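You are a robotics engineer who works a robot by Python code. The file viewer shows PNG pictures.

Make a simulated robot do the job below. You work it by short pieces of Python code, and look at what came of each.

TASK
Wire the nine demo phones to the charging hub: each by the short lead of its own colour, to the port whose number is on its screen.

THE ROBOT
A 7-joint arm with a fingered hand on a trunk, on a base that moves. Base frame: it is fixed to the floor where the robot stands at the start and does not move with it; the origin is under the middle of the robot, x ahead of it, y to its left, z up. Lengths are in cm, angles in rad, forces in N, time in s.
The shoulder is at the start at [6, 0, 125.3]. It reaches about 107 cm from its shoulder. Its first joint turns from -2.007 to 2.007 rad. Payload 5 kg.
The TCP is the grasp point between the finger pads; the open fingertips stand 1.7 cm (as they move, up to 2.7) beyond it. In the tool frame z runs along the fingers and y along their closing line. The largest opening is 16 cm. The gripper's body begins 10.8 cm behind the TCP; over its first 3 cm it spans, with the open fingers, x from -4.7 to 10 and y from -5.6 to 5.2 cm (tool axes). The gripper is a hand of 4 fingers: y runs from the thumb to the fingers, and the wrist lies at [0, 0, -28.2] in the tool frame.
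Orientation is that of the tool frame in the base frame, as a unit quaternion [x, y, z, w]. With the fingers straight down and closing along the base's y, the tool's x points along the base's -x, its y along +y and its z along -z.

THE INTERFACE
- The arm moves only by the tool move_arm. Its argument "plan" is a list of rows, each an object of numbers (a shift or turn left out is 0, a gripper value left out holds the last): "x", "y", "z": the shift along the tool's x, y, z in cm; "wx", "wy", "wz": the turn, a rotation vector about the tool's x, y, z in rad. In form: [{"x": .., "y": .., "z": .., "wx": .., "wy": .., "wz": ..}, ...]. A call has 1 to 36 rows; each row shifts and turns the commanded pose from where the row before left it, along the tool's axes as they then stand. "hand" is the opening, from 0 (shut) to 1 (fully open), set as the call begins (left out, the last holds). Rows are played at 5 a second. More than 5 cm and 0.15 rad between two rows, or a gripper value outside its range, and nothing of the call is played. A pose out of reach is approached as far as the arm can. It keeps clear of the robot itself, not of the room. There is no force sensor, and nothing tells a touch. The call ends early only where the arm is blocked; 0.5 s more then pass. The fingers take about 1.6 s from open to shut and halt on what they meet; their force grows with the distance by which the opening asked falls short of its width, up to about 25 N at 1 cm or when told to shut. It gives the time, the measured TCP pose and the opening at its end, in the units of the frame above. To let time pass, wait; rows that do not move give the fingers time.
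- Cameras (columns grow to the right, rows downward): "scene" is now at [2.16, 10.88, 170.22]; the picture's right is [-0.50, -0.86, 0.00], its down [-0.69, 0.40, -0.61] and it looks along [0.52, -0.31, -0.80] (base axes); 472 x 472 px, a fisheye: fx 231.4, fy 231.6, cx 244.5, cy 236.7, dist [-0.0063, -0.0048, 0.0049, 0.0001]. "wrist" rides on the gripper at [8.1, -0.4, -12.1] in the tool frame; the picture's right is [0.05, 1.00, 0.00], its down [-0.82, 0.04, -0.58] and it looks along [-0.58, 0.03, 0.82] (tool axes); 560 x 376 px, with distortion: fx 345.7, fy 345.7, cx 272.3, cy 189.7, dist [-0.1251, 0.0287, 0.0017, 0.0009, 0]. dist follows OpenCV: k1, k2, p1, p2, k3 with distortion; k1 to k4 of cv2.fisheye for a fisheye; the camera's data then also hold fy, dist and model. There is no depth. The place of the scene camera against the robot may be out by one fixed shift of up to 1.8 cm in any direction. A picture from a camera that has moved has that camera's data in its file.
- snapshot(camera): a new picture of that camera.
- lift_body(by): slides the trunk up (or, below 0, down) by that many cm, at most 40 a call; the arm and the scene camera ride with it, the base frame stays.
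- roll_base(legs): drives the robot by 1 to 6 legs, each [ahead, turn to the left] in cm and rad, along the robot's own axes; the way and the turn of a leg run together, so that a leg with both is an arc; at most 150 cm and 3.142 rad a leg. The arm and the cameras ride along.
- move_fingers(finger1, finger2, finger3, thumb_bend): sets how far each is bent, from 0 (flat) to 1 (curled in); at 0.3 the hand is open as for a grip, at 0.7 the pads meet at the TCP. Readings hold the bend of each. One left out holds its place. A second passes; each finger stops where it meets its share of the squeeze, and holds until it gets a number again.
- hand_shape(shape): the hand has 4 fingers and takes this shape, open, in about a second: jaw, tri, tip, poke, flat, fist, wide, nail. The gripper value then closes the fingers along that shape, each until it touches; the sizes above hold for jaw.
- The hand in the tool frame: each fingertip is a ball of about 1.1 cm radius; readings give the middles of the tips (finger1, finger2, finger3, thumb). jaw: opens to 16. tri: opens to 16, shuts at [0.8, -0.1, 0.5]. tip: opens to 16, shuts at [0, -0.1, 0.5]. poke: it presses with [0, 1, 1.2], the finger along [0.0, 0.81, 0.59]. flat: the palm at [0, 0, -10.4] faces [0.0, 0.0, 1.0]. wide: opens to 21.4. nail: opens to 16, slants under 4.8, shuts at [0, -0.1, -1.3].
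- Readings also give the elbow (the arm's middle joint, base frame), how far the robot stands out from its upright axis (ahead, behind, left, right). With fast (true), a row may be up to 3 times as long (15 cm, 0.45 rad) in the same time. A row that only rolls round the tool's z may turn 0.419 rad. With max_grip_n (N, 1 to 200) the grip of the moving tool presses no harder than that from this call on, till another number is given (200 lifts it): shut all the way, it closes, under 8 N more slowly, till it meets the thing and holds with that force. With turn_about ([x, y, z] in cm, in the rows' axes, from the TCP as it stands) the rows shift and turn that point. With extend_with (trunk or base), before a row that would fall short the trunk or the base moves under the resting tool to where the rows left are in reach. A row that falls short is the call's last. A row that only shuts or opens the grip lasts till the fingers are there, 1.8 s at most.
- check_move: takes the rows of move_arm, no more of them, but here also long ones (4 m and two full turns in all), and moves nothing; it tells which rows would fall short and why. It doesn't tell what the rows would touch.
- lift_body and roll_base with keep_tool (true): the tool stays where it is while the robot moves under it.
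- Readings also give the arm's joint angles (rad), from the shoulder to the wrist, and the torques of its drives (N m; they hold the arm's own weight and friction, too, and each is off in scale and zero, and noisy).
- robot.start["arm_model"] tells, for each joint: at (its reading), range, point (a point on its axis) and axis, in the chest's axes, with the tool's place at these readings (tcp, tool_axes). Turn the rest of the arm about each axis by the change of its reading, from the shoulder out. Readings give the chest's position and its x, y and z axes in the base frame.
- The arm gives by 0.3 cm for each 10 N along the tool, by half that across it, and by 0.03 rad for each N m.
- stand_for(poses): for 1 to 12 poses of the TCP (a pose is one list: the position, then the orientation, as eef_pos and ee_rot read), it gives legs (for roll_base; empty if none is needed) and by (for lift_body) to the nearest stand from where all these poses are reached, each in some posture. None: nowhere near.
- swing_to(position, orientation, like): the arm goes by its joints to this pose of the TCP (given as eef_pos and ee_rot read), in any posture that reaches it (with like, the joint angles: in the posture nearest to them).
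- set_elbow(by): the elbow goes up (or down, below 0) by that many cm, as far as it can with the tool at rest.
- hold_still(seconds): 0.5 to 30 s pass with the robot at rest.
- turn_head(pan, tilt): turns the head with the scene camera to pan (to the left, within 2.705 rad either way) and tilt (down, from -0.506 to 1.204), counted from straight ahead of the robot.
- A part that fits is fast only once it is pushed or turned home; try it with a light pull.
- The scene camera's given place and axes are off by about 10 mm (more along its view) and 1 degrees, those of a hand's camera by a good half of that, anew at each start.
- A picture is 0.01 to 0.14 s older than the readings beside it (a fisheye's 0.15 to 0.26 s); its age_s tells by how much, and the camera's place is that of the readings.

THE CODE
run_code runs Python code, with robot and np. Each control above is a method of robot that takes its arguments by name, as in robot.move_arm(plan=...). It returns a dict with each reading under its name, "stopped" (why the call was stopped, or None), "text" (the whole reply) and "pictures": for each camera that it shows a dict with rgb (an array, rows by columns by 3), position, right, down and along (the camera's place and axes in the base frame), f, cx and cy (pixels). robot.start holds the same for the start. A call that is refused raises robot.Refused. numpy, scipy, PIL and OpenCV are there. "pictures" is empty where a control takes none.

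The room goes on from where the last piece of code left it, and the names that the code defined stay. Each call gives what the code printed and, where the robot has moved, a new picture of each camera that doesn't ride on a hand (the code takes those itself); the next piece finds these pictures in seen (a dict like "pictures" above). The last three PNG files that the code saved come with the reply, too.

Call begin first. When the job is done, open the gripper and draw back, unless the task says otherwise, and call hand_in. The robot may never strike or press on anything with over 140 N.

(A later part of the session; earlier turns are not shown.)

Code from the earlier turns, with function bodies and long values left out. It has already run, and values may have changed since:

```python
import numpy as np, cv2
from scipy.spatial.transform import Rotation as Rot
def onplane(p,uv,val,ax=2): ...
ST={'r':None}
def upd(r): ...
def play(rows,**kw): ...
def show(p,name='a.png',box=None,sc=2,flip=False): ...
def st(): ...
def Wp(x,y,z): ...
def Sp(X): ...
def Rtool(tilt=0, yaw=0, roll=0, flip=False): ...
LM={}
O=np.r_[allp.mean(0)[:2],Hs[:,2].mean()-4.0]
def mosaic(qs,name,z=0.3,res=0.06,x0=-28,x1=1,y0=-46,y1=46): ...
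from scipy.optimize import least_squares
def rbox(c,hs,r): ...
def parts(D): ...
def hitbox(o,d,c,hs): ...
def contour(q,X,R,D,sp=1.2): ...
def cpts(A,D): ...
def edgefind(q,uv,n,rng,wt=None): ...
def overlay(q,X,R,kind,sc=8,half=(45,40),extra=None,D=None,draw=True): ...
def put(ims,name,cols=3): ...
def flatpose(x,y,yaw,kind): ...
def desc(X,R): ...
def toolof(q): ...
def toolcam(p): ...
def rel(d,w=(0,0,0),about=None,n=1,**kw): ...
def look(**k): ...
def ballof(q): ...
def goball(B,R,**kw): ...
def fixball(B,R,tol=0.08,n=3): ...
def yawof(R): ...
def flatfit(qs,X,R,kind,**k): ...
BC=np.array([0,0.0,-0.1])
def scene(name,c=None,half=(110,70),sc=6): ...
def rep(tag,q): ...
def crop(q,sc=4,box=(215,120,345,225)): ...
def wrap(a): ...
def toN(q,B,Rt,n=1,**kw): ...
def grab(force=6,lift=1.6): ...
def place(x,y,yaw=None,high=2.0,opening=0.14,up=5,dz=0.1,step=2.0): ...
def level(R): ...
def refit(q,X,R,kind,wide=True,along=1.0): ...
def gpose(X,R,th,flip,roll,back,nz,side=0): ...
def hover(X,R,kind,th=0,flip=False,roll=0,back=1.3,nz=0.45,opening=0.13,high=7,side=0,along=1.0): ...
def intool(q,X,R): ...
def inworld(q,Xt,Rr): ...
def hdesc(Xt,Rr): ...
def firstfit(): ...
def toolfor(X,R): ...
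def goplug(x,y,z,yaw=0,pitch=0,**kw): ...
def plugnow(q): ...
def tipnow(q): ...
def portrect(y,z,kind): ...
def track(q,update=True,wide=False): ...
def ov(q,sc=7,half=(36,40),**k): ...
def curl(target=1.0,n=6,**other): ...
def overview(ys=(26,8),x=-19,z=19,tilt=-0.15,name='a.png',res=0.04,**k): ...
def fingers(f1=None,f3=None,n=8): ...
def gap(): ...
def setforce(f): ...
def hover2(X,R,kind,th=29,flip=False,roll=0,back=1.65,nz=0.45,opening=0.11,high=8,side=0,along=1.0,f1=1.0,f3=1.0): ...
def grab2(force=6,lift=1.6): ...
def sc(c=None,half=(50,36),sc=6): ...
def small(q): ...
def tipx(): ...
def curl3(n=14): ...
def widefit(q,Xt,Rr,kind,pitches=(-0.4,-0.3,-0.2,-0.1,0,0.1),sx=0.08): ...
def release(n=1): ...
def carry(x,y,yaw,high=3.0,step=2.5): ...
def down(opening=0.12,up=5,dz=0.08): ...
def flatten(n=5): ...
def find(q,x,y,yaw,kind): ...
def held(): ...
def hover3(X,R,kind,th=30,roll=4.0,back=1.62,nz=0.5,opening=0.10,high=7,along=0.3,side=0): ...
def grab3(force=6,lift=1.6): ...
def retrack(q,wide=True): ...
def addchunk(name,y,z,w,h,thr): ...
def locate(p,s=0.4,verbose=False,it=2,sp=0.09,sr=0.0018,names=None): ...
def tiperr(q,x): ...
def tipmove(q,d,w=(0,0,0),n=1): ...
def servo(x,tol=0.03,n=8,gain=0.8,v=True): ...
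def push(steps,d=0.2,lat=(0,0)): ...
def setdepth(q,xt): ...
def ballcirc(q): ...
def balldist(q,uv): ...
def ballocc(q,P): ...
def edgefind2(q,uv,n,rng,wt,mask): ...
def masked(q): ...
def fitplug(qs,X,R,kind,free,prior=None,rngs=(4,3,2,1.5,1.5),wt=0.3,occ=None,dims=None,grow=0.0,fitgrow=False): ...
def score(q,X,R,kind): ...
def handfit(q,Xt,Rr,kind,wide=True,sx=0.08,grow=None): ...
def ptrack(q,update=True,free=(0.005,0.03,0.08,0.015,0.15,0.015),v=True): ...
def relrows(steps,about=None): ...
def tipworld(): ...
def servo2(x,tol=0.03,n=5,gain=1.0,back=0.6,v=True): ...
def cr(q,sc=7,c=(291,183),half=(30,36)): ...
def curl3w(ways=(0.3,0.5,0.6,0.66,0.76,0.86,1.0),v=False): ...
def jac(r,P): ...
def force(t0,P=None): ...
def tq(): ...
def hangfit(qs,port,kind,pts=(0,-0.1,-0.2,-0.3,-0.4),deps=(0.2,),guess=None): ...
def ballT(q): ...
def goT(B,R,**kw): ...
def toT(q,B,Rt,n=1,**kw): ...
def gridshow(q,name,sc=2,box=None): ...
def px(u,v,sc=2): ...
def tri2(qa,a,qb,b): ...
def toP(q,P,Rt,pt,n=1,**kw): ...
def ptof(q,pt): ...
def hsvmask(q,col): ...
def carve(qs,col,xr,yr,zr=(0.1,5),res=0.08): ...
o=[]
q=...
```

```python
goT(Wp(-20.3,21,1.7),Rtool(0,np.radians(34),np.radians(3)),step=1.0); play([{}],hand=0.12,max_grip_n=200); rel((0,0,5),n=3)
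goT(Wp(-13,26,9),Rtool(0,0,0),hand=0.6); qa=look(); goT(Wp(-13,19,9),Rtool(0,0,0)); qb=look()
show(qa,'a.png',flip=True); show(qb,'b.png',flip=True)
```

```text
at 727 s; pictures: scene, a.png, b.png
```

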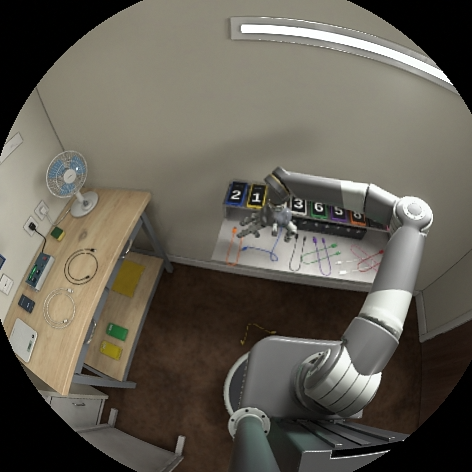

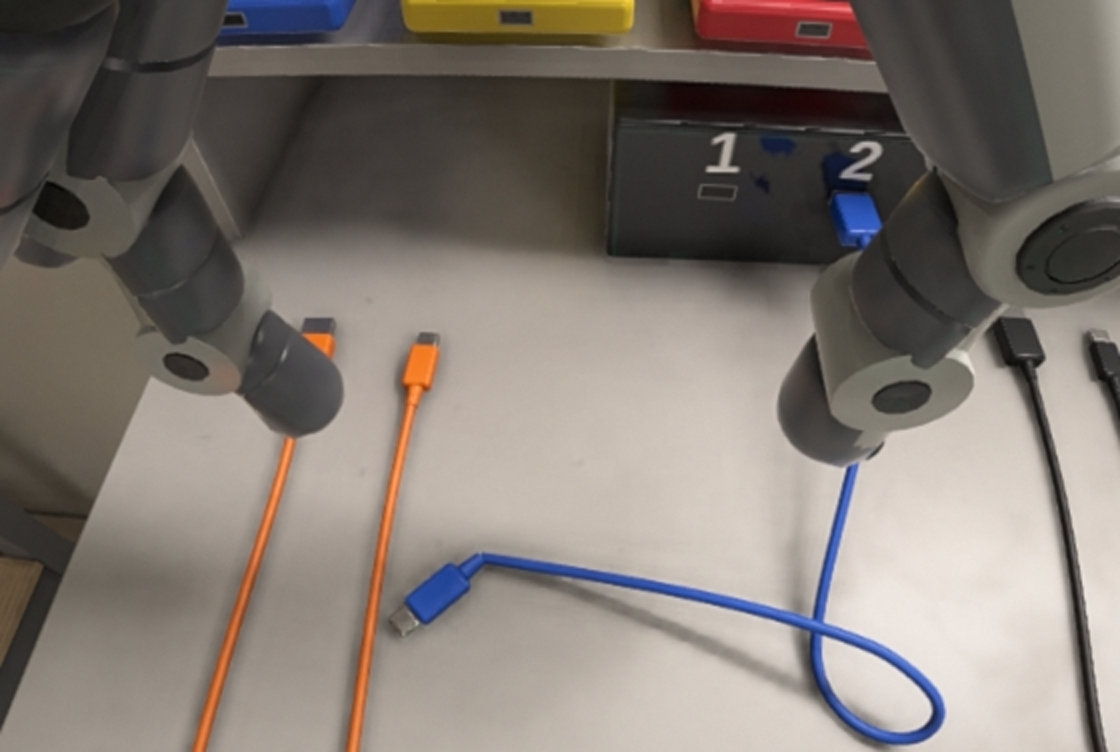

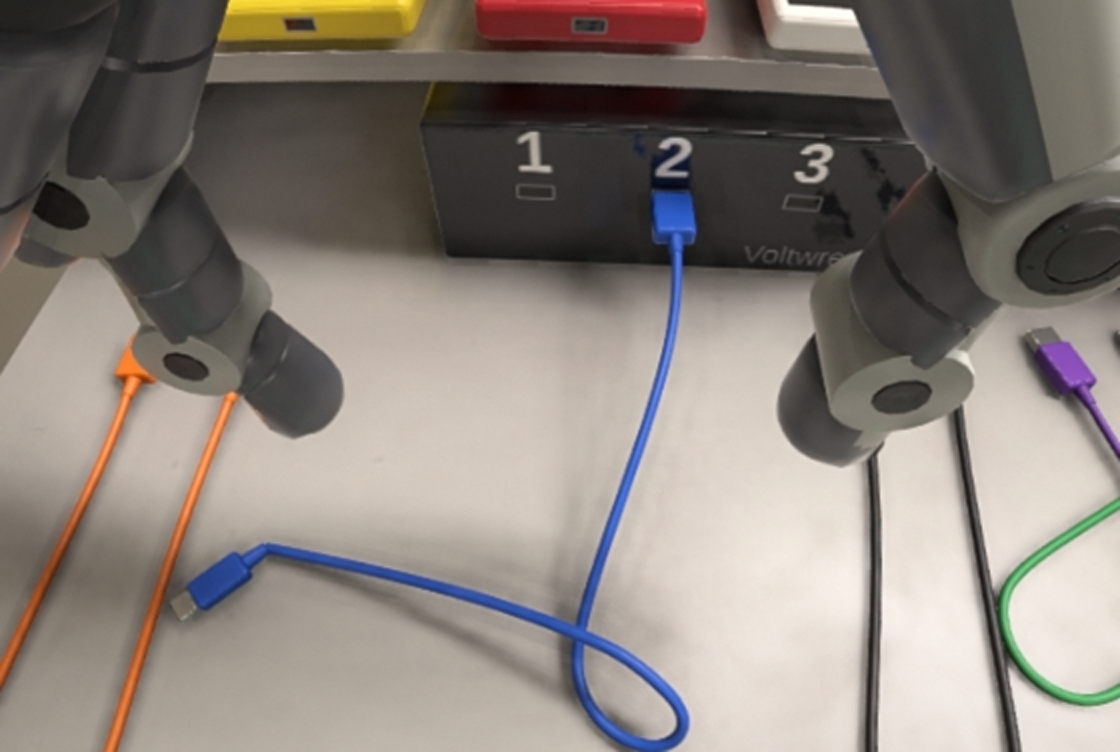

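```python
P=Sp(onplane(qa,px(437,592),O[2]+0.5)[0]); T=Sp(onplane(qa,px(396,626),O[2]+0.3)[0]); u=(T-P)[:2]; u/=np.linalg.norm(u); print(P,T,np.degrees(np.arctan2(u[1],u[0])))
X,R=flatpose(P[0]+u[0],P[1]+u[1],np.arctan2(u[1],u[0]),'S'); X,R,D,e=refit([qa,qb],X,R,'S'); print(desc(X,R),e)
put([overlay(k,X,R,'S',7) for k in (qa,qb)],'c.png')
goT(Wp(-15,27,13),Rtool(0,0,0)); upd(robot.hand_shape(shape='nail')); play([{}],hand=0.09)
goball(Wp(-15,28,11),Rtool(0,np.radians(70),0)); goball(Wp(-14.5,29,9),Rtool(np.radians(8),yawof(R),0)); st()
X,R=hover(X,R,'S',th=8,roll=1.0,back=1.3,nz=0.2,opening=0.09,high=5); st()
```

```text
[-14.784  29.966   0.5  ] [-15.861  31.118   0.3  ] 133.04772297768136
pos [-15.378  30.588   0.309] yaw 135.1 pitch(down+) -1.2 roll 0.2 6.331512462016541
goto err [-0.13 -0.14  0.21] 0.144
{'clock': 737.5, 'eef_pos': [70.3, 12.27, 94.14], 'gripper_width': 1.39, 'bend': [0.01, 0.72, 0.01, 0.57], 'joint angles': [0.351, 1.29, 1.222, 1.641, -1.571, 1.367, -3.002], 'elbow': [51.54, -21.95, 134.99]}
goto err [-0.2  -0.83  4.06] 0.145
far  pos [-15.508  30.571   0.3  ] yaw 135.1 pitch(down+) 2.1 roll -0.1 8.28
near pos [-15.596  30.679   0.287] yaw 134.5 pitch(down+) 2.6 roll -0.2 8.48
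hover lm 0 N [-14.695  29.056   8.365] tq [-24.64, 11.55, -2.64, 0.22, 0.01, -0.12] f2 [1.62, -1.22] th [-2.01, -1.4] idle [12.51, -1.49] [12.46, -1.53] w 1.39
{'clock': 738.7, 'eef_pos': [70.4, 12.16, 93.37], 'gripper_width': 1.39, 'bend': [0.01, 0.72, 0.01, 0.57], 'joint angles': [0.372, 1.363, 1.279, 1.635, -1.667, 1.426, -3.014], 'elbow': [51.62, -22.53, 132.1]}
at 739 s; pictures: scene, c.png, a.png, b.png
```

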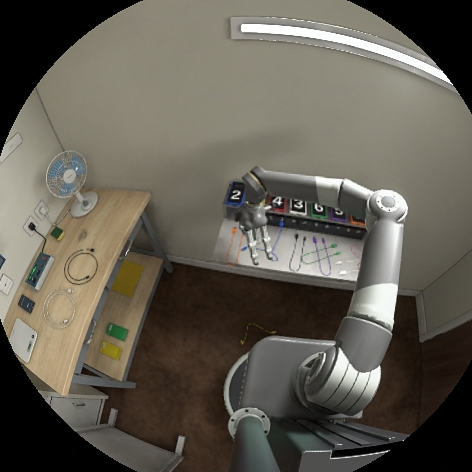

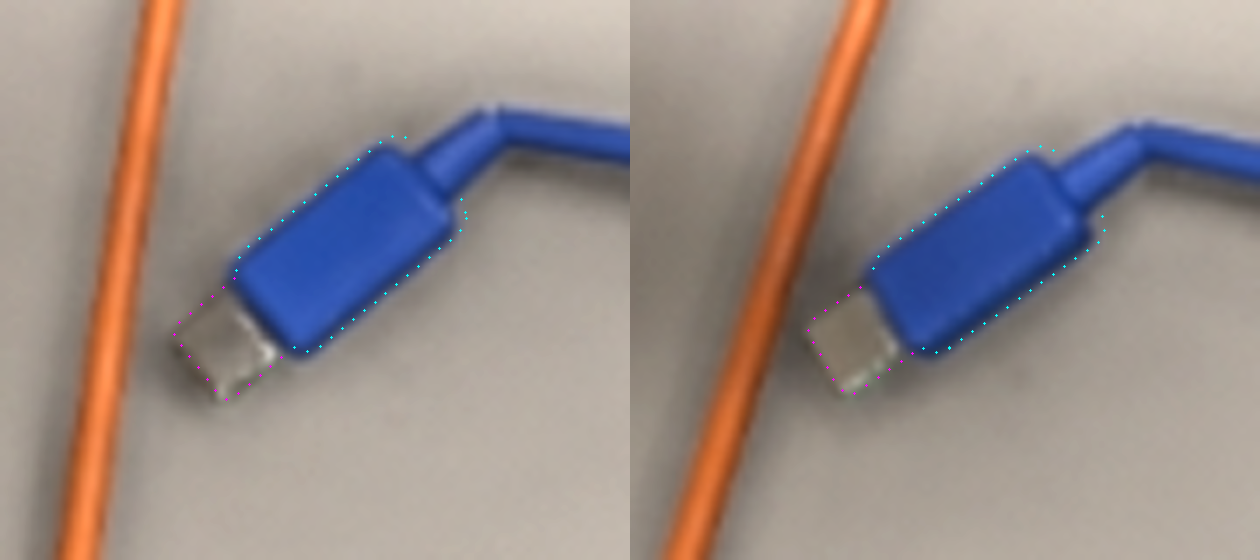

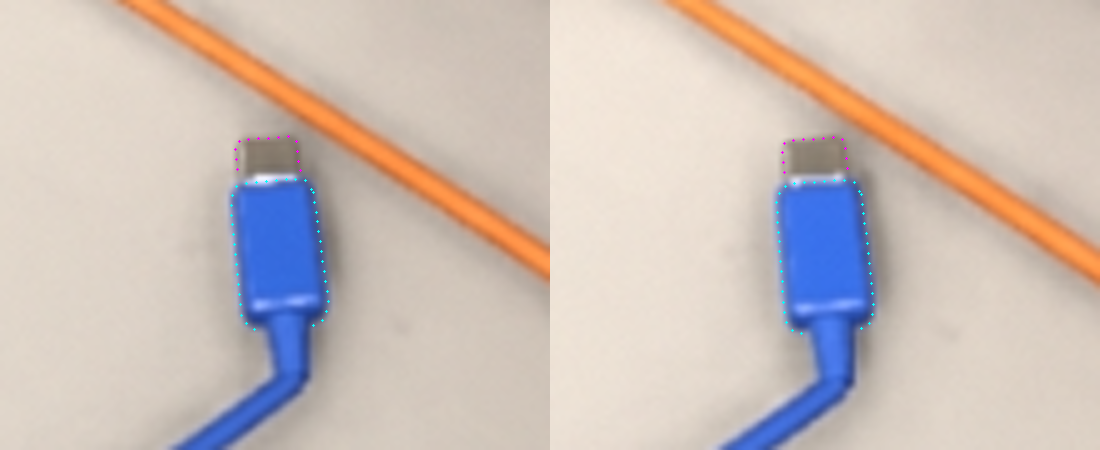

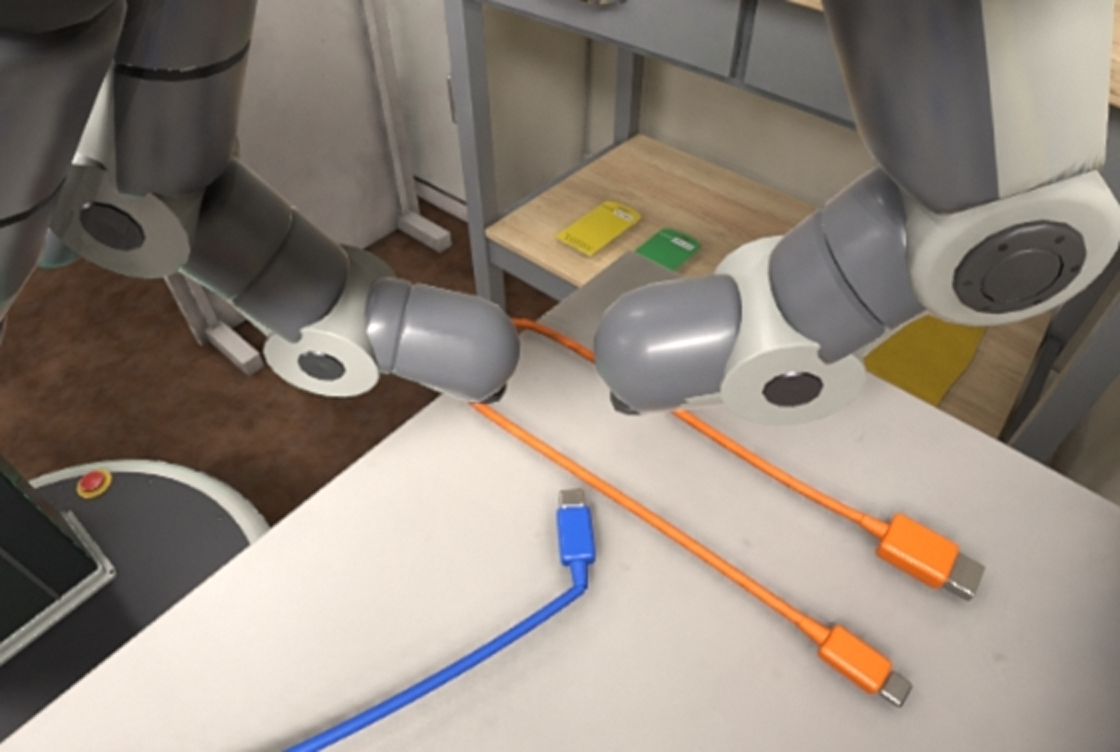

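```python
upd(robot.set_elbow(by=14)); st()
X,R=hover(X,R,'S',th=8,roll=1.0,back=1.3,nz=0.2,opening=0.09,high=5); st()
```

```text
{'clock': 739.5, 'eef_pos': [70.41, 12.12, 93.34], 'gripper_width': 1.39, 'bend': [0.01, 0.72, 0.01, 0.57], 'joint angles': [0.319, 1.239, 1.138, 1.635, -1.466, 1.269, -3.011], 'elbow': [51.13, -20.82, 136.61]}
goto err [ 0.06 -0.81  2.87] 0.12
far  pos [-15.515  30.584   0.273] yaw 133.8 pitch(down+) 3.0 roll -0.2 8.03
near pos [-15.486  30.615   0.269] yaw 133.8 pitch(down+) 3.0 roll -0.1 8.36
hover lm 0 N [-14.59   29.084   7.699] tq [-24.79, 11.45, -3.56, 0.38, 0.07, -0.13] f2 [1.62, -1.22] th [-2.01, -1.4] idle [12.51, -1.49] [12.46, -1.53] w 1.39
{'clock': 740.8, 'eef_pos': [70.42, 12.34, 92.65], 'gripper_width': 1.39, 'bend': [0.01, 0.72, 0.01, 0.57], 'joint angles': [0.344, 1.311, 1.208, 1.632, -1.578, 1.346, -3.012], 'elbow': [51.58, -21.89, 133.65]}
at 741 s; pictures: scene, a.png, b.png
```

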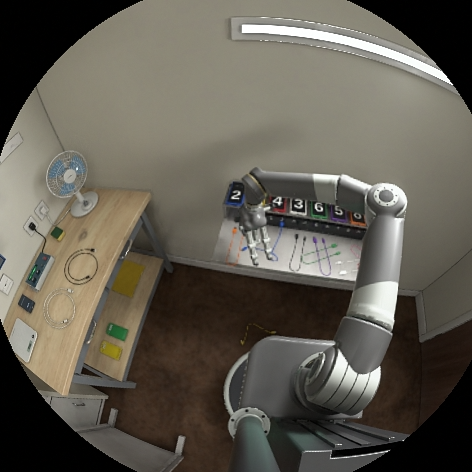

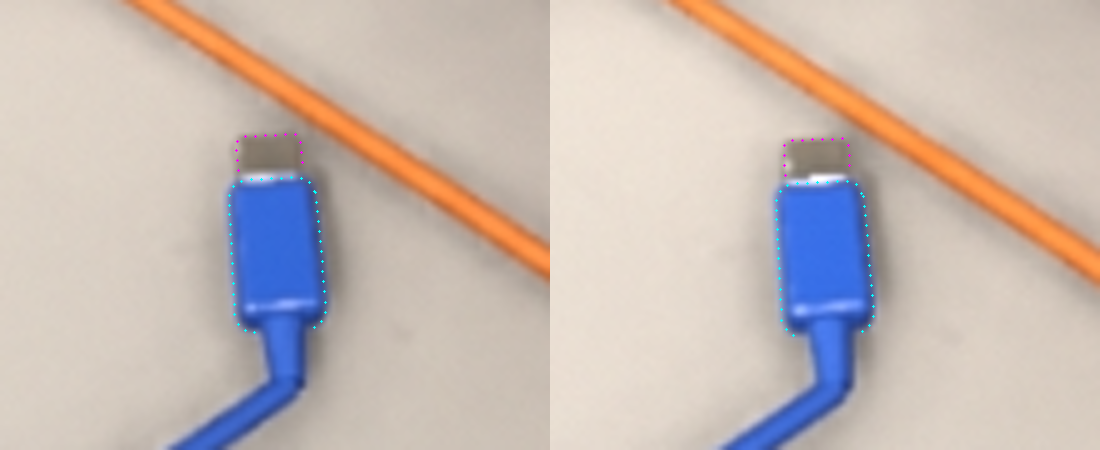

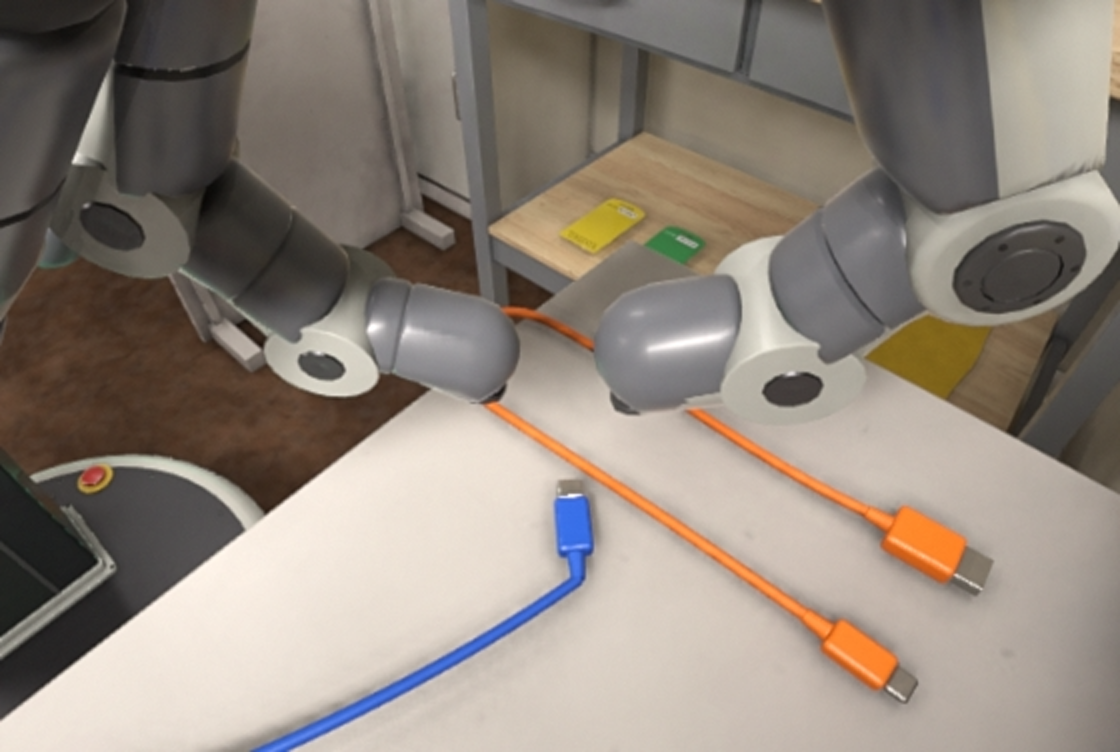

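```python
open('lib12.py','a').write('''
RNG=np.array(AM['range'])
def fk(a,r=None):
    r=r or ST['r']; C=np.array(r['chest axes']).T; c=np.array(r['chest position']); Rr=np.eye(3); t=np.zeros(3); P=[]
    for a0,p,ax,ai in zip(AM['at'],AM['point'],AM['axis'],a):
        p=Rr@np.array(p)+t; ax=Rr@np.array(ax); P.append(c+C@p)
        Q=Rot.from_rotvec(ax/np.linalg.norm(ax)*(ai-a0)).as_matrix(); Rr=Q@Rr; t=Q@(t-p)+p
    return c+C@(Rr@np.array(AM['tcp'])+t),C@Rr@np.array(AM['tool_axes']).T,np.array(P)
def ik(p,R,a0,j3,r=None):
    def f(a):
        t,Q,_=fk(a,r); return np.r_[(t-p)/20,Rot.from_matrix(R.T@Q).as_rotvec(),a[2]-j3]
    s=least_squares(f,a0); return s.x,np.abs(s.fun).max()
def postures(p,R,j3s=(0,0.3,0.6,0.9,1.2,1.5,1.8),r=None):
    a0=np.array(ST['r']['joint angles'])
    for j in j3s:
        a,e=ik(p,R,a0,j,r); print(j,a.round(2),'ok' if e<1e-3 and (a>RNG[:,0]+0.03).all() and (a<RNG[:,1]-0.03).all() else 'NO',round(e,3),'elbow',fk(a,r)[2][3].round(0))
'''); exec(open('lib12.py').read())
B,Rt=gpose(X,R,8,False,1.0,1.3,0.2); postures(B-Rt@BC,Rt,j3s=(-0.6,-0.3,0,0.3,0.6,0.9,1.2,1.5,1.8,2.1))
```

```text
-0.6 [-0.84  1.11 -0.6   1.54  0.65  1.03 -4.35] NO 0.0 elbow [ 44.  14. 140.]
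-0.3 [-0.64  1.02 -0.3   1.54  0.36  0.87 -4.11] NO 0.0 elbow [ 47.   8. 142.]
0 [-0.43  0.99  0.    1.54  0.    0.78 -3.83] NO 0.0 elbow [ 49.   2. 143.]
0.3 [-0.21  1.02  0.3   1.54 -0.41  0.78 -3.54] NO 0.0 elbow [ 51.  -4. 142.]
0.6 [-0.01  1.11  0.6   1.54 -0.85  0.88 -3.29] NO 0.0 elbow [ 52. -10. 140.]
0.9 [ 0.17  1.26  0.9   1.54 -1.29  1.07 -3.14] NO 0.0 elbow [ 53. -16. 135.]
1.2 [ 0.31  1.5   1.2   1.54 -1.72  1.37 -3.12] NO 0.0 elbow [ 53. -21. 127.]
1.5 [ 0.37  1.79  1.5   1.54 -2.19  1.75 -3.25] NO 0.0 elbow [ 52. -23. 117.]
1.8 [ 0.35  2.07  1.8   1.54 -2.69  2.14 -3.51] NO 0.0 elbow [ 49. -20. 108.]
2.1 [ 0.24  2.29  2.1   1.54 -3.2   2.5  -3.87] NO 0.0 elbow [ 46. -16. 101.]
at 741 s; pictures: none, as the robot has not moved
```

```python
open('lib12.py','a').write('''
def gpose(X,R,th,flip,roll,back,nz,side=0):
    dy=np.radians(ST['G'].get('dyaw',0))
    Rt=Rtool(np.radians(th),wrap(yawof(R)+dy+(np.pi if flip else 0)),np.radians(roll))
    B=X+level(R)@np.array([-back,side,0]); B[2]=O[2]+nz
    return B,Rt
def hover(X,R,kind,th=0,flip=False,roll=0,back=1.3,nz=0.45,opening=0.13,high=5,side=0,along=1.0,dyaw=0):
    G=ST['G']=dict(kind=kind,th=th,flip=flip,roll=roll,back=back,nz=nz,side=side,dyaw=dyaw)
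    B,Rt=gpose(X,R,th,flip,roll,back,nz,side)
    goball(B+[0,0,high],Rt,hand=opening,max_grip_n=200)
    q1=look(); X,R,D,e=refit(q1,X,R,kind,along=along); print('far ',desc(X,R),round(e,2))
    o1=overlay(q1,X,R,kind,5,(55,45))
    B,Rt=gpose(X,R,th,flip,roll,back,nz,side)
    toN(q1,B+[0,0,0.9],Rt,n=3); q2=look(); X,R,D,e=refit(q2,X,R,kind,False,along=0.08 if th>15 else 0.3); print('near',desc(X,R),round(e,2))
    G['X'],G['R']=X,R; rep('hover',q2)
    put([o1,overlay(q2,X,R,kind,5,(55,45))],'a.png'); show(q2,'b.png',flip=True)
    return X,R
'''); exec(open('lib12.py').read())
goball(Wp(-14.6,29.3,8),Rtool(np.radians(8),np.radians(112),0)); upd(robot.set_elbow(by=-2)); st()
X,R=hover(X,R,'S',th=8,roll=1.0,back=1.3,nz=0.2,opening=0.105,high=4,dyaw=-11); st()
```

```text
{'clock': 742.2, 'eef_pos': [70.47, 12.82, 93.04], 'gripper_width': 1.39, 'bend': [0.01, 0.72, 0.01, 0.57], 'joint angles': [0.38, 1.346, 1.264, 1.674, -1.656, 1.347, -2.695], 'elbow': [51.57, -23.23, 132.65]}
far  pos [-15.553  30.613   0.266] yaw 134.6 pitch(down+) 0.1 roll -0.2 8.26
near pos [-15.649  30.648   0.254] yaw 134.7 pitch(down+) 2.6 roll -0.2 7.56
hover lm 0 N [-14.698  29.615   1.012] tq [-24.74, 11.32, -2.08, 0.31, 0.07, -0.12] f2 [1.88, -1.22] th [-2.13, -1.38] idle [12.51, -1.49] [12.46, -1.53] w 1.65
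{'clock': 744.0, 'eef_pos': [70.49, 12.82, 85.86], 'gripper_width': 1.65, 'bend': [0.01, 0.71, 0.01, 0.56], 'joint angles': [0.316, 1.457, 1.18, 1.569, -1.682, 1.325, -2.929], 'elbow': [52.82, -21.37, 128.48]}
at 744 s; pictures: scene, a.png, b.png
```

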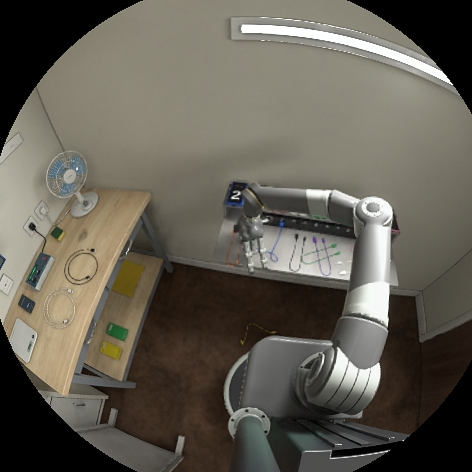

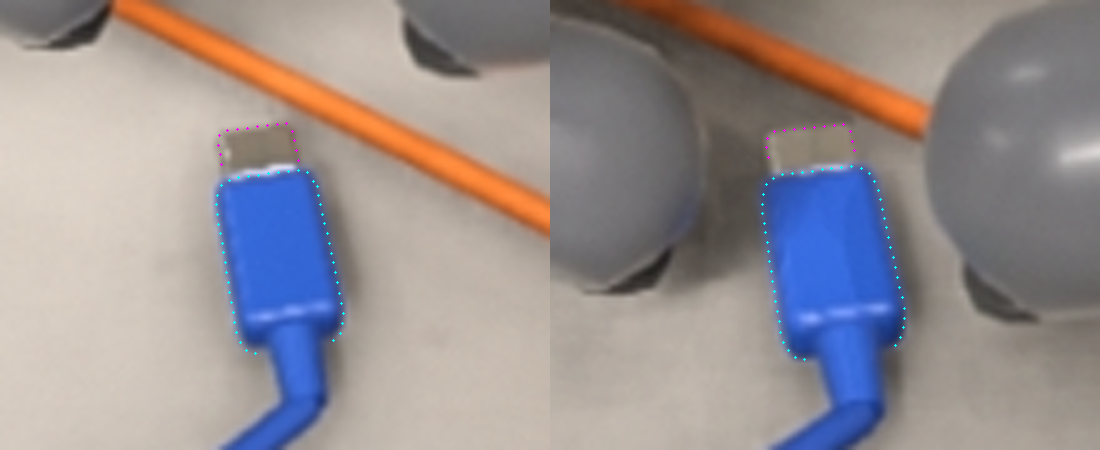

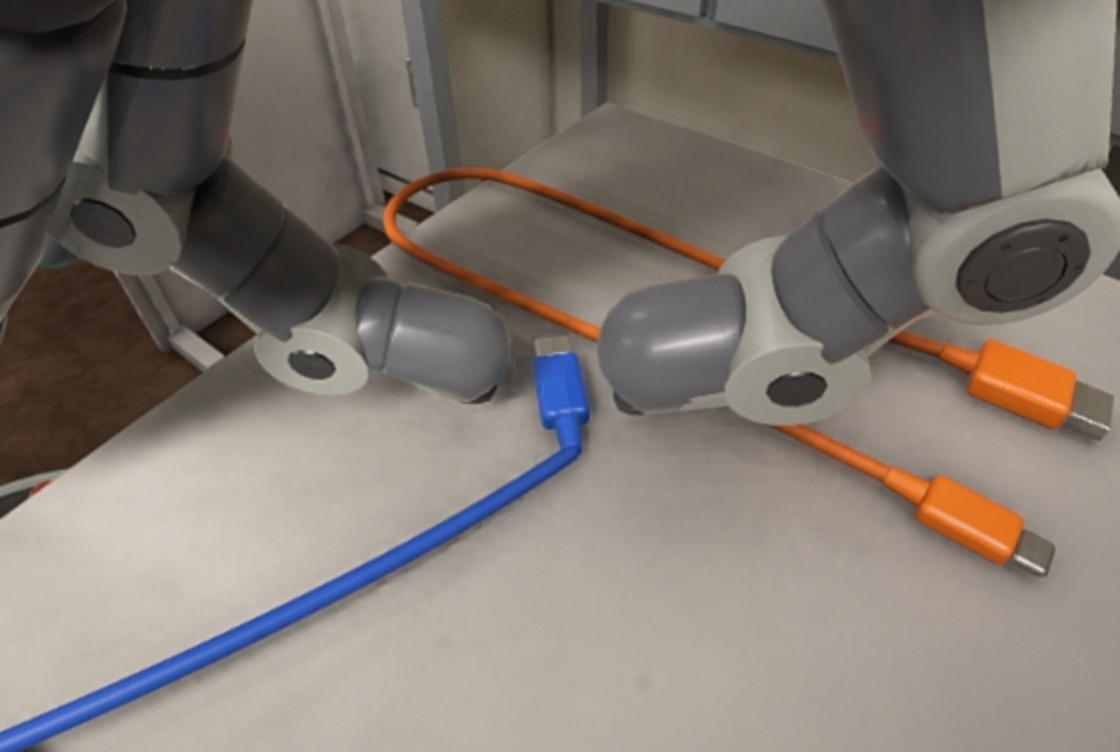

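```python
grab(6); G=ST['G']; print(held()); firstfit()
```

```text
down lm 0 N [-14.669  29.784   0.159] tq [-24.85, 11.37, -1.93, 0.3, 0.02, -0.11] f2 [1.88, -1.22] th [-2.13, -1.38] idle [12.51, -1.49] [12.46, -1.53] w 1.65
shut lm 0 N [-14.668  29.804   0.128] tq [-25.09, 11.48, -1.89, 0.37, 0.15, -0.15] f2 [1.18, -1.18] th [-1.62, -1.43] idle [12.11, -1.07] [12.07, -1.13] w 0.43
lift lm 0 N [-14.562  29.767   1.718] tq [-24.82, 11.5, -2.04, 0.48, 0.19, -0.17] f2 [1.18, -1.18] th [-1.62, -1.43] idle [10.11, 0.15] [9.92, 0.26] w 0.38
True
before in tool [-1.269  0.291  0.001] tilt 11.0 yaw 10.8 roll -2.2
in tool [-1.238  0.175 -0.066] tilt 12.5 yaw 8.9 roll 3.0 | pos [-15.388  30.696   1.858] yaw 132.6 pitch(down+) 4.4 roll 4.5 4.58
at 747 s; pictures: scene, c.png, b.png, a.png
```

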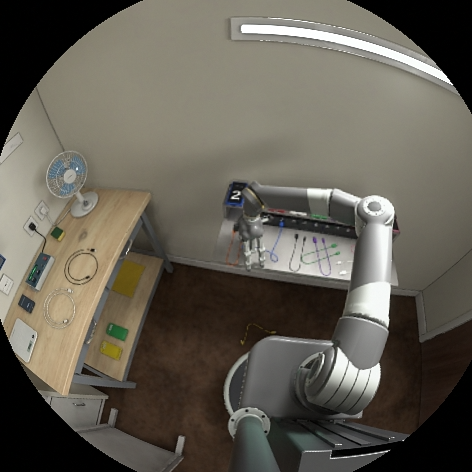

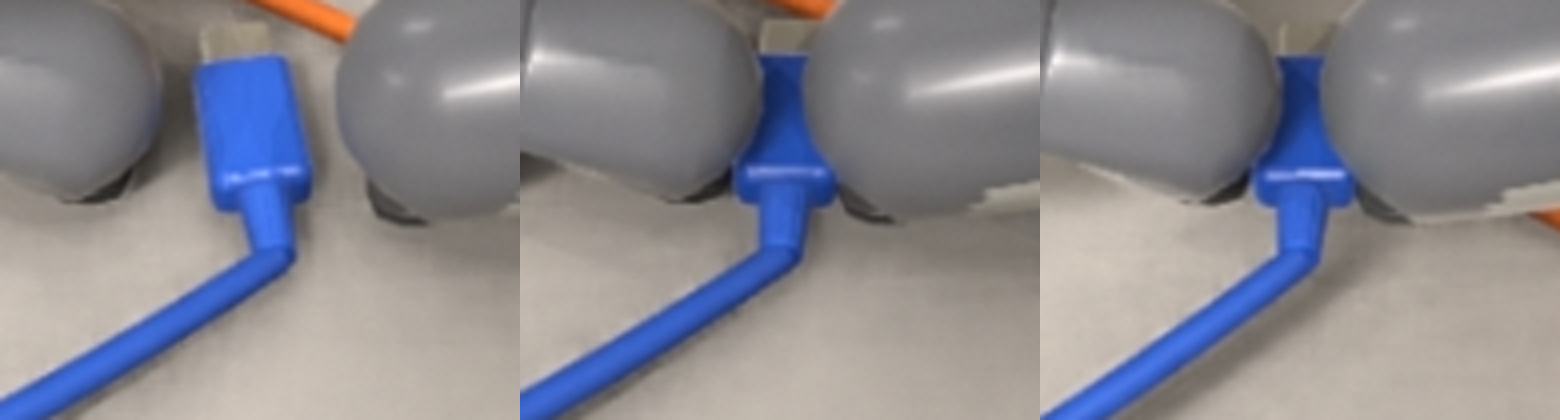

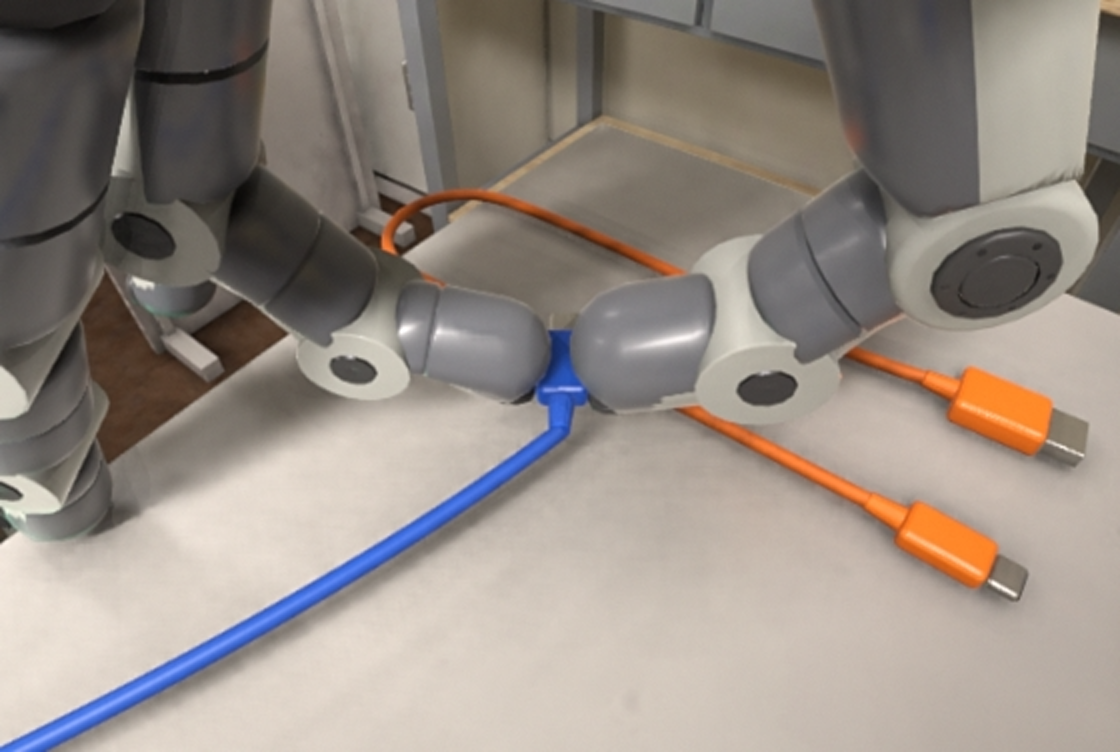

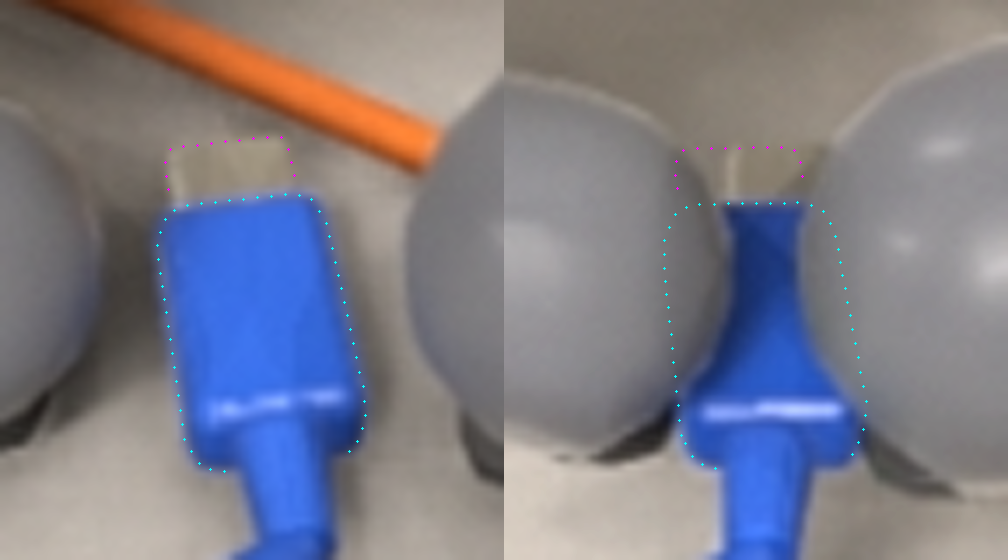

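```python
def setin(Xt,tilt,yaw=0,roll=0):
    G=ST['G']; G['Xt']=np.array(Xt,float); G['Rr']=np.diag([-1.,1,-1])@Rot.from_euler('YZX',[tilt,yaw,roll],degrees=True).as_matrix()
def thumbs(q): return np.ascontiguousarray(q['rgb'][::-1,::-1])
rel((0,0,2.5),n=2); setforce(10); flatten(4)
setin([-1.27,-0.05,0.0],11,0,0); q=look(); retrack(q); a=[ov(q)]; o=[]
for (x,y,z,yw) in [(-13.5,30.5,6,75),(-12,33,8,30),(-8,37.6,10.775,0)]:
    goplug(x,y,z,yw,step=2.0,astep=0.1); q=look(); o.append(thumbs(q)); print(held(),gap())
G['port']=(37.6,10.775); retrack(q); a.append(ov(q)); put(a,'a.png'); put(o+[cv2.resize(sc() if False else o[0],(560,376))*0],'b.png',cols=2); print(q['nlm'],desc(*plugnow(q))); st()
```

```text
retrack in tool [-1.279 -0.075 -0.036] tilt 9.5 yaw 0.0 roll -6.7 tip shift [ 0.001 -0.024  0.056] 5.23
True 0.49
True 0.4
True 0.4
  retrack in tool [-1.282 -0.076 -0.022] tilt 10.4 yaw -0.1 roll -4.6 tip shift [ 0.006  0.    -0.025] 5.89
2 pos [-8.001 37.6   10.768] yaw 0.2 pitch(down+) 0.9 roll 2.2
{'clock': 757.1, 'eef_pos': [76.73, 20.45, 95.48], 'gripper_width': 12.9, 'bend': [0.01, 0.74, 0.01, 0.86], 'joint angles': [0.192, 1.374, 1.304, 1.531, -1.887, 1.374, -0.6], 'elbow': [53.51, -16.36, 132.34]}
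at 757 s; pictures: scene, a.png, b.png
```

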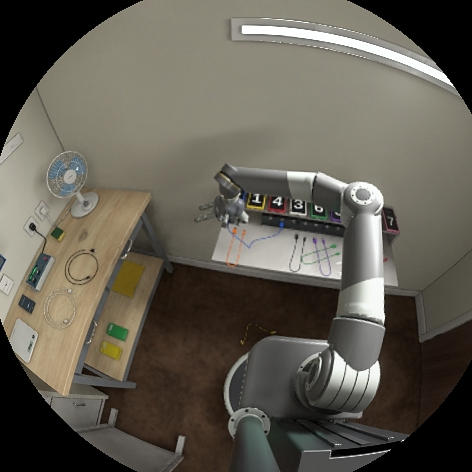

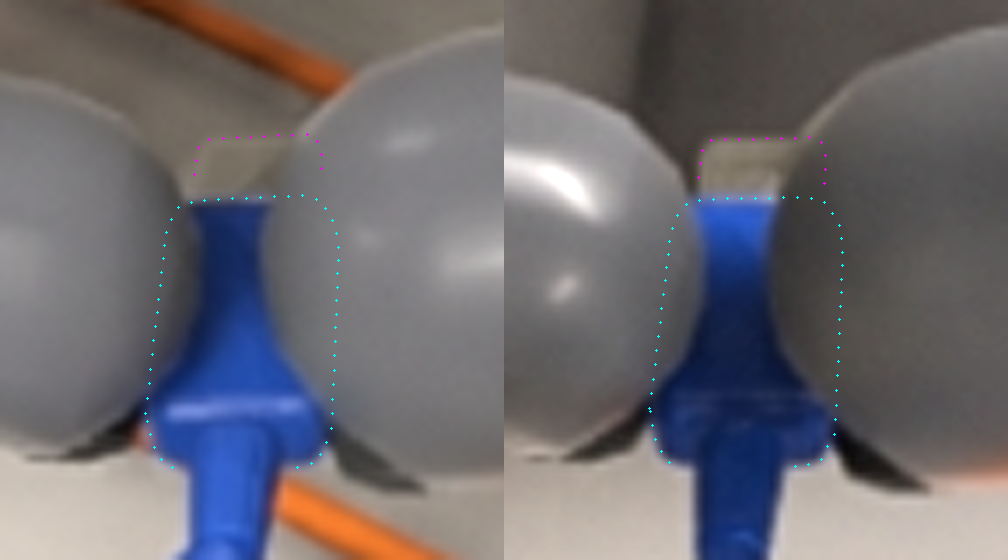

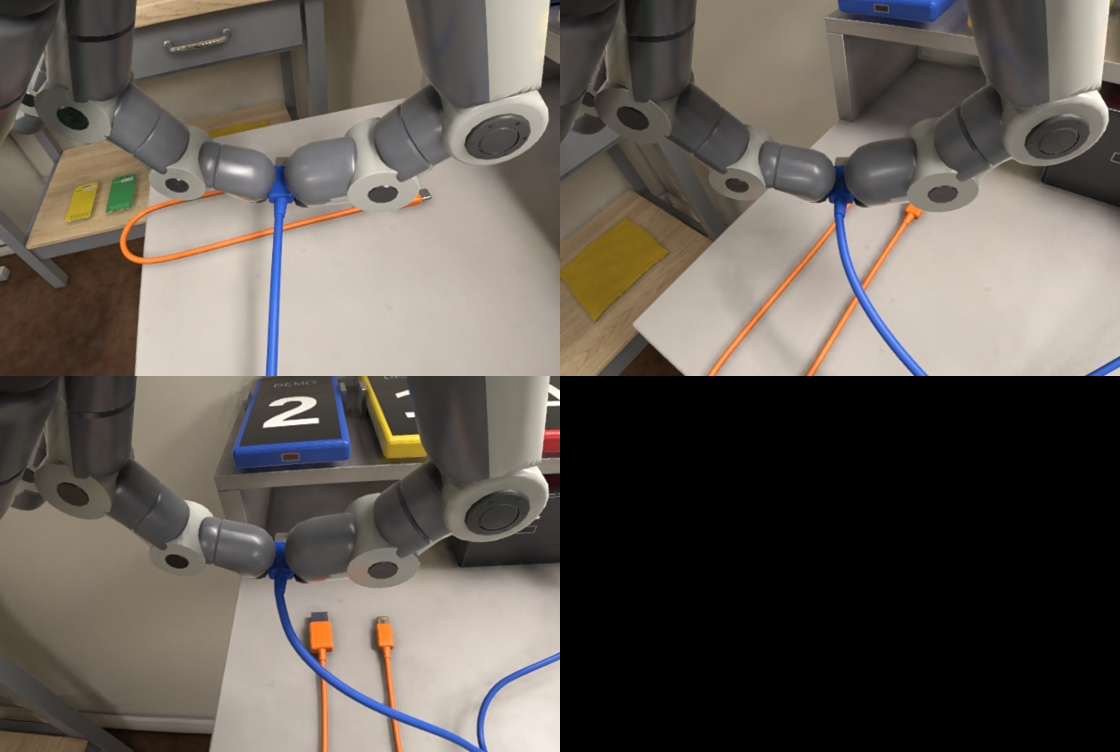

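```python
print(list(LM.keys()) if isinstance(LM,dict) else [l.get('name') for l in LM])
setin(G['Xt'],10.2,0,-5.2)
goplug(-2.2,37.6,10.775); q=look(); ptrack(q,False); o=[ov(q,7,(36,50))]
q=servo2(-0.35,tol=0.03,n=4); ptrack(q,False); o.append(ov(q,7,(36,50))); o.append(ov(q,7,(36,50),draw=False)); print(q['sd'])
put(o,'a.png'); show(q,'b.png',flip=True)
```

```text
['D0', 'N0', 'H0', 'P0', 'D1', 'N1', 'H1', 'P1', 'D2', 'N2', 'H2', 'P2', 'D3', 'N3', 'H3', 'P3', 'D4', 'N4', 'H4', 'P4', 'D5', 'N5', 'H5', 'P5', 'D6', 'N6', 'H6', 'P6', 'D7', 'N7', 'H7', 'P7', 'D8', 'N8', 'H8', 'P8', 'd0l', 'd0u', 'r0l', 'r0r', 'd1l', 'd1u', 'r1l', 'r1r', 'd2l', 'd2u', 'r2l', 'r2r', 'd3l', 'd3u', 'r3l', 'r3r', 'd4l', 'd4u', 'r4l', 'r4r', 'd5l', 'd5u', 'r5l', 'r5r', 'd6l', 'd6u', 'r6l', 'r6r', 'd7l', 'd7u', 'r7l', 'r7r', 'd8l', 'd8u', 'r8l', 'r8r', 't0', 't1', 't2', 't3', 't4', 't5', 't6', 't7', 't8', 't9', 't10', 't11', 't12', 't13']
  ptrack in tool [-1.284 -0.078 -0.029] tilt 10.6 yaw -0.0 roll -5.2 tip shift [ 0.001 -0.002  0.002] 5.13
  servo 0 lm 2 tip [-1.509 37.587 10.848] rot [-0.   0.1 -0.3]
  servo 1 lm 1 tip [-0.403 37.623 10.684] rot [-0.1  0.3 -0.2]
  servo 2 lm 1 tip [-0.282 37.581 10.734] rot [-0.   0.4 -0.2]
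  servo 3 lm 1 tip [-0.482 37.635 10.894] rot [-0.1  0.3 -0.2]
  servo 4 lm 1 tip [-0.287 37.595 10.796] rot [-0.1  0.3 -0.2]
  ptrack in tool [-1.284 -0.078 -0.027] tilt 10.8 yaw -0.1 roll -5.2 tip shift [ 0.001 -0.003 -0.003] 5.06
[0.08  0.018 0.044]
at 763 s; pictures: scene, a.png, b.png
```

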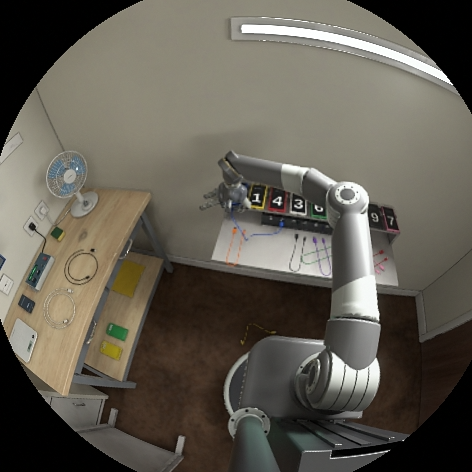

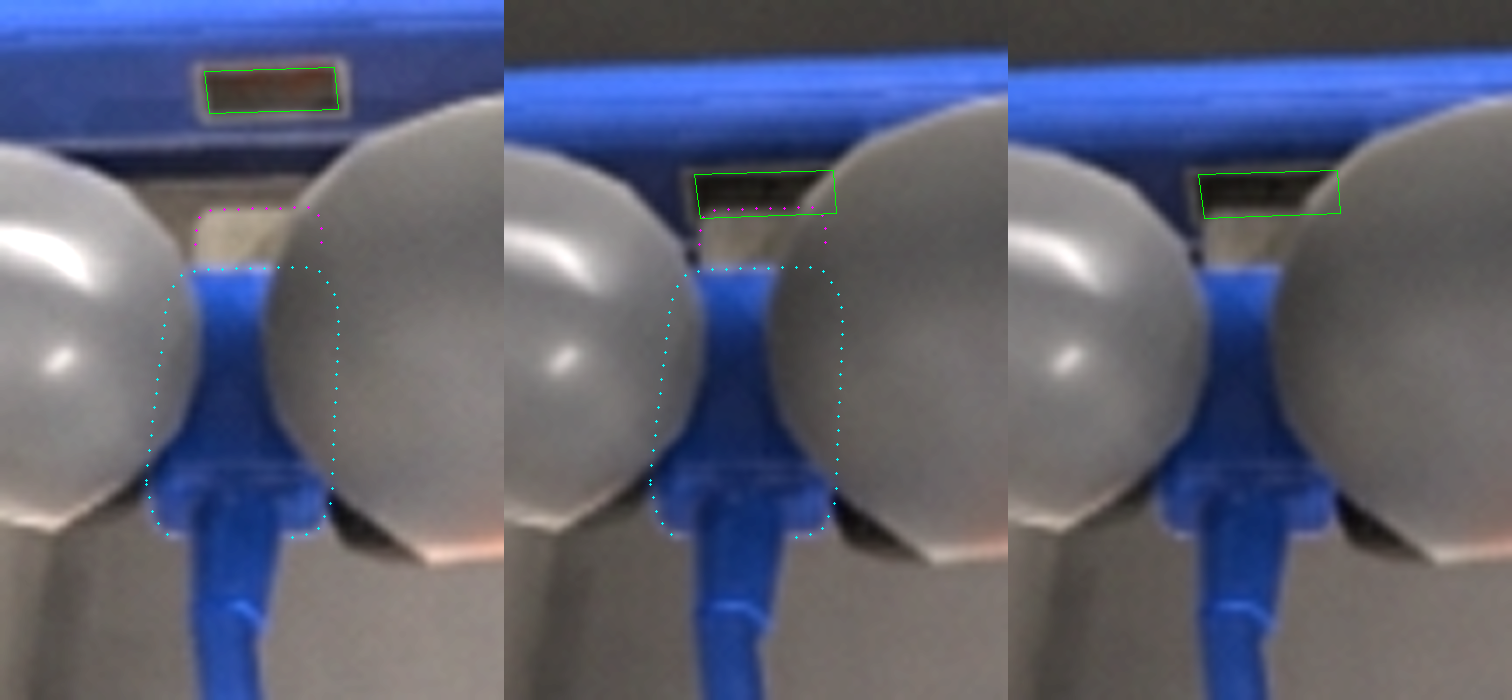

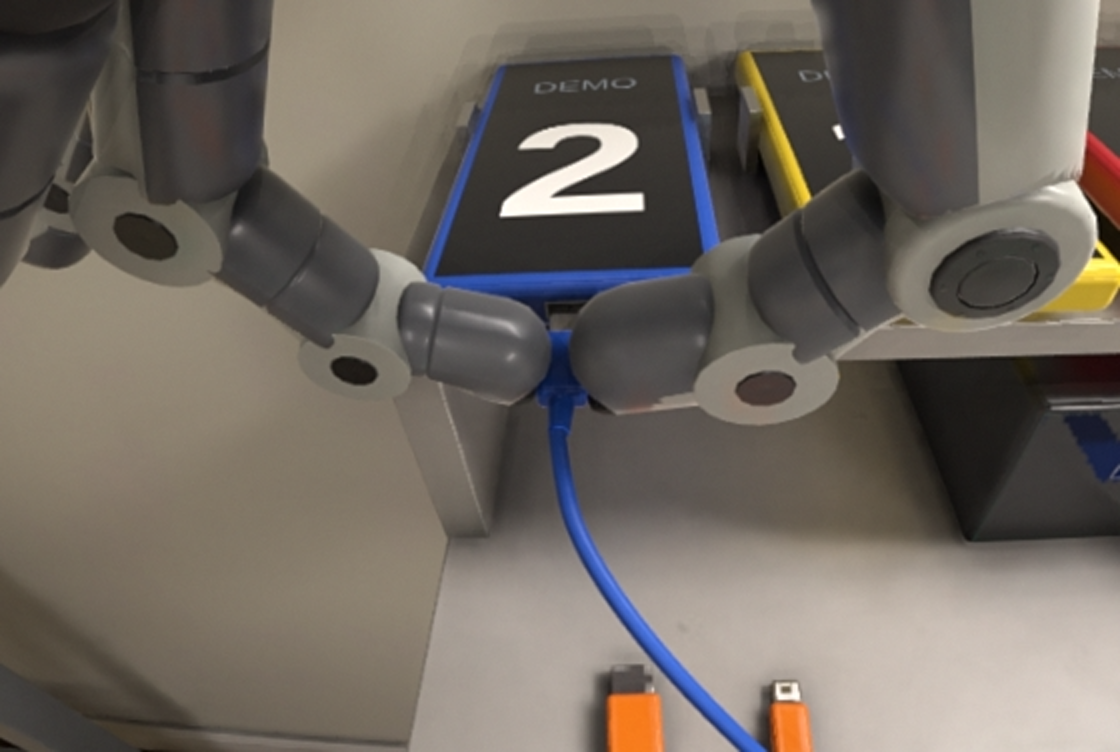

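```python
t0=tq(); o=[]; cum=0
for i in range(6):
    rel((0.15,0,0)); cum+=0.15; q=look(); F=force(t0); print('push',round(cum,2),'lm',q['nlm'],'tip',Sp(tipnow(q)[0]),'F',F.round(1)); d=ptrack(q,False); o.append(cr(q,7,(279,197),(28,42)))
    if np.linalg.norm(d)>0.12 or F[0]>5: break
put(o,'a.png')
```

```text
push 0.15 lm 1 tip [-0.184 37.612 10.778] F [-0.6 -0.1  0.6]
  ptrack in tool [-1.284 -0.078 -0.028] tilt 10.8 yaw 0.0 roll -5.2 tip shift [ 0.001 -0.002 -0.001] 4.96
push 0.3 lm 1 tip [-0.126 37.625 10.793] F [ 0.8 -0.9  0.7]
  ptrack in tool [-1.285 -0.073 -0.033] tilt 11.0 yaw -0.1 roll -5.2 tip shift [0.    0.002 0.001] 4.99
push 0.45 lm 1 tip [ 0.126 37.659 10.714] F [2.6 0.6 0.3]
  ptrack in tool [-1.297 -0.059 -0.119] tilt 6.3 yaw 0.5 roll -5.2 tip shift [-0.004  0.011  0.148] 4.44
at 764 s; pictures: scene, a.png
```

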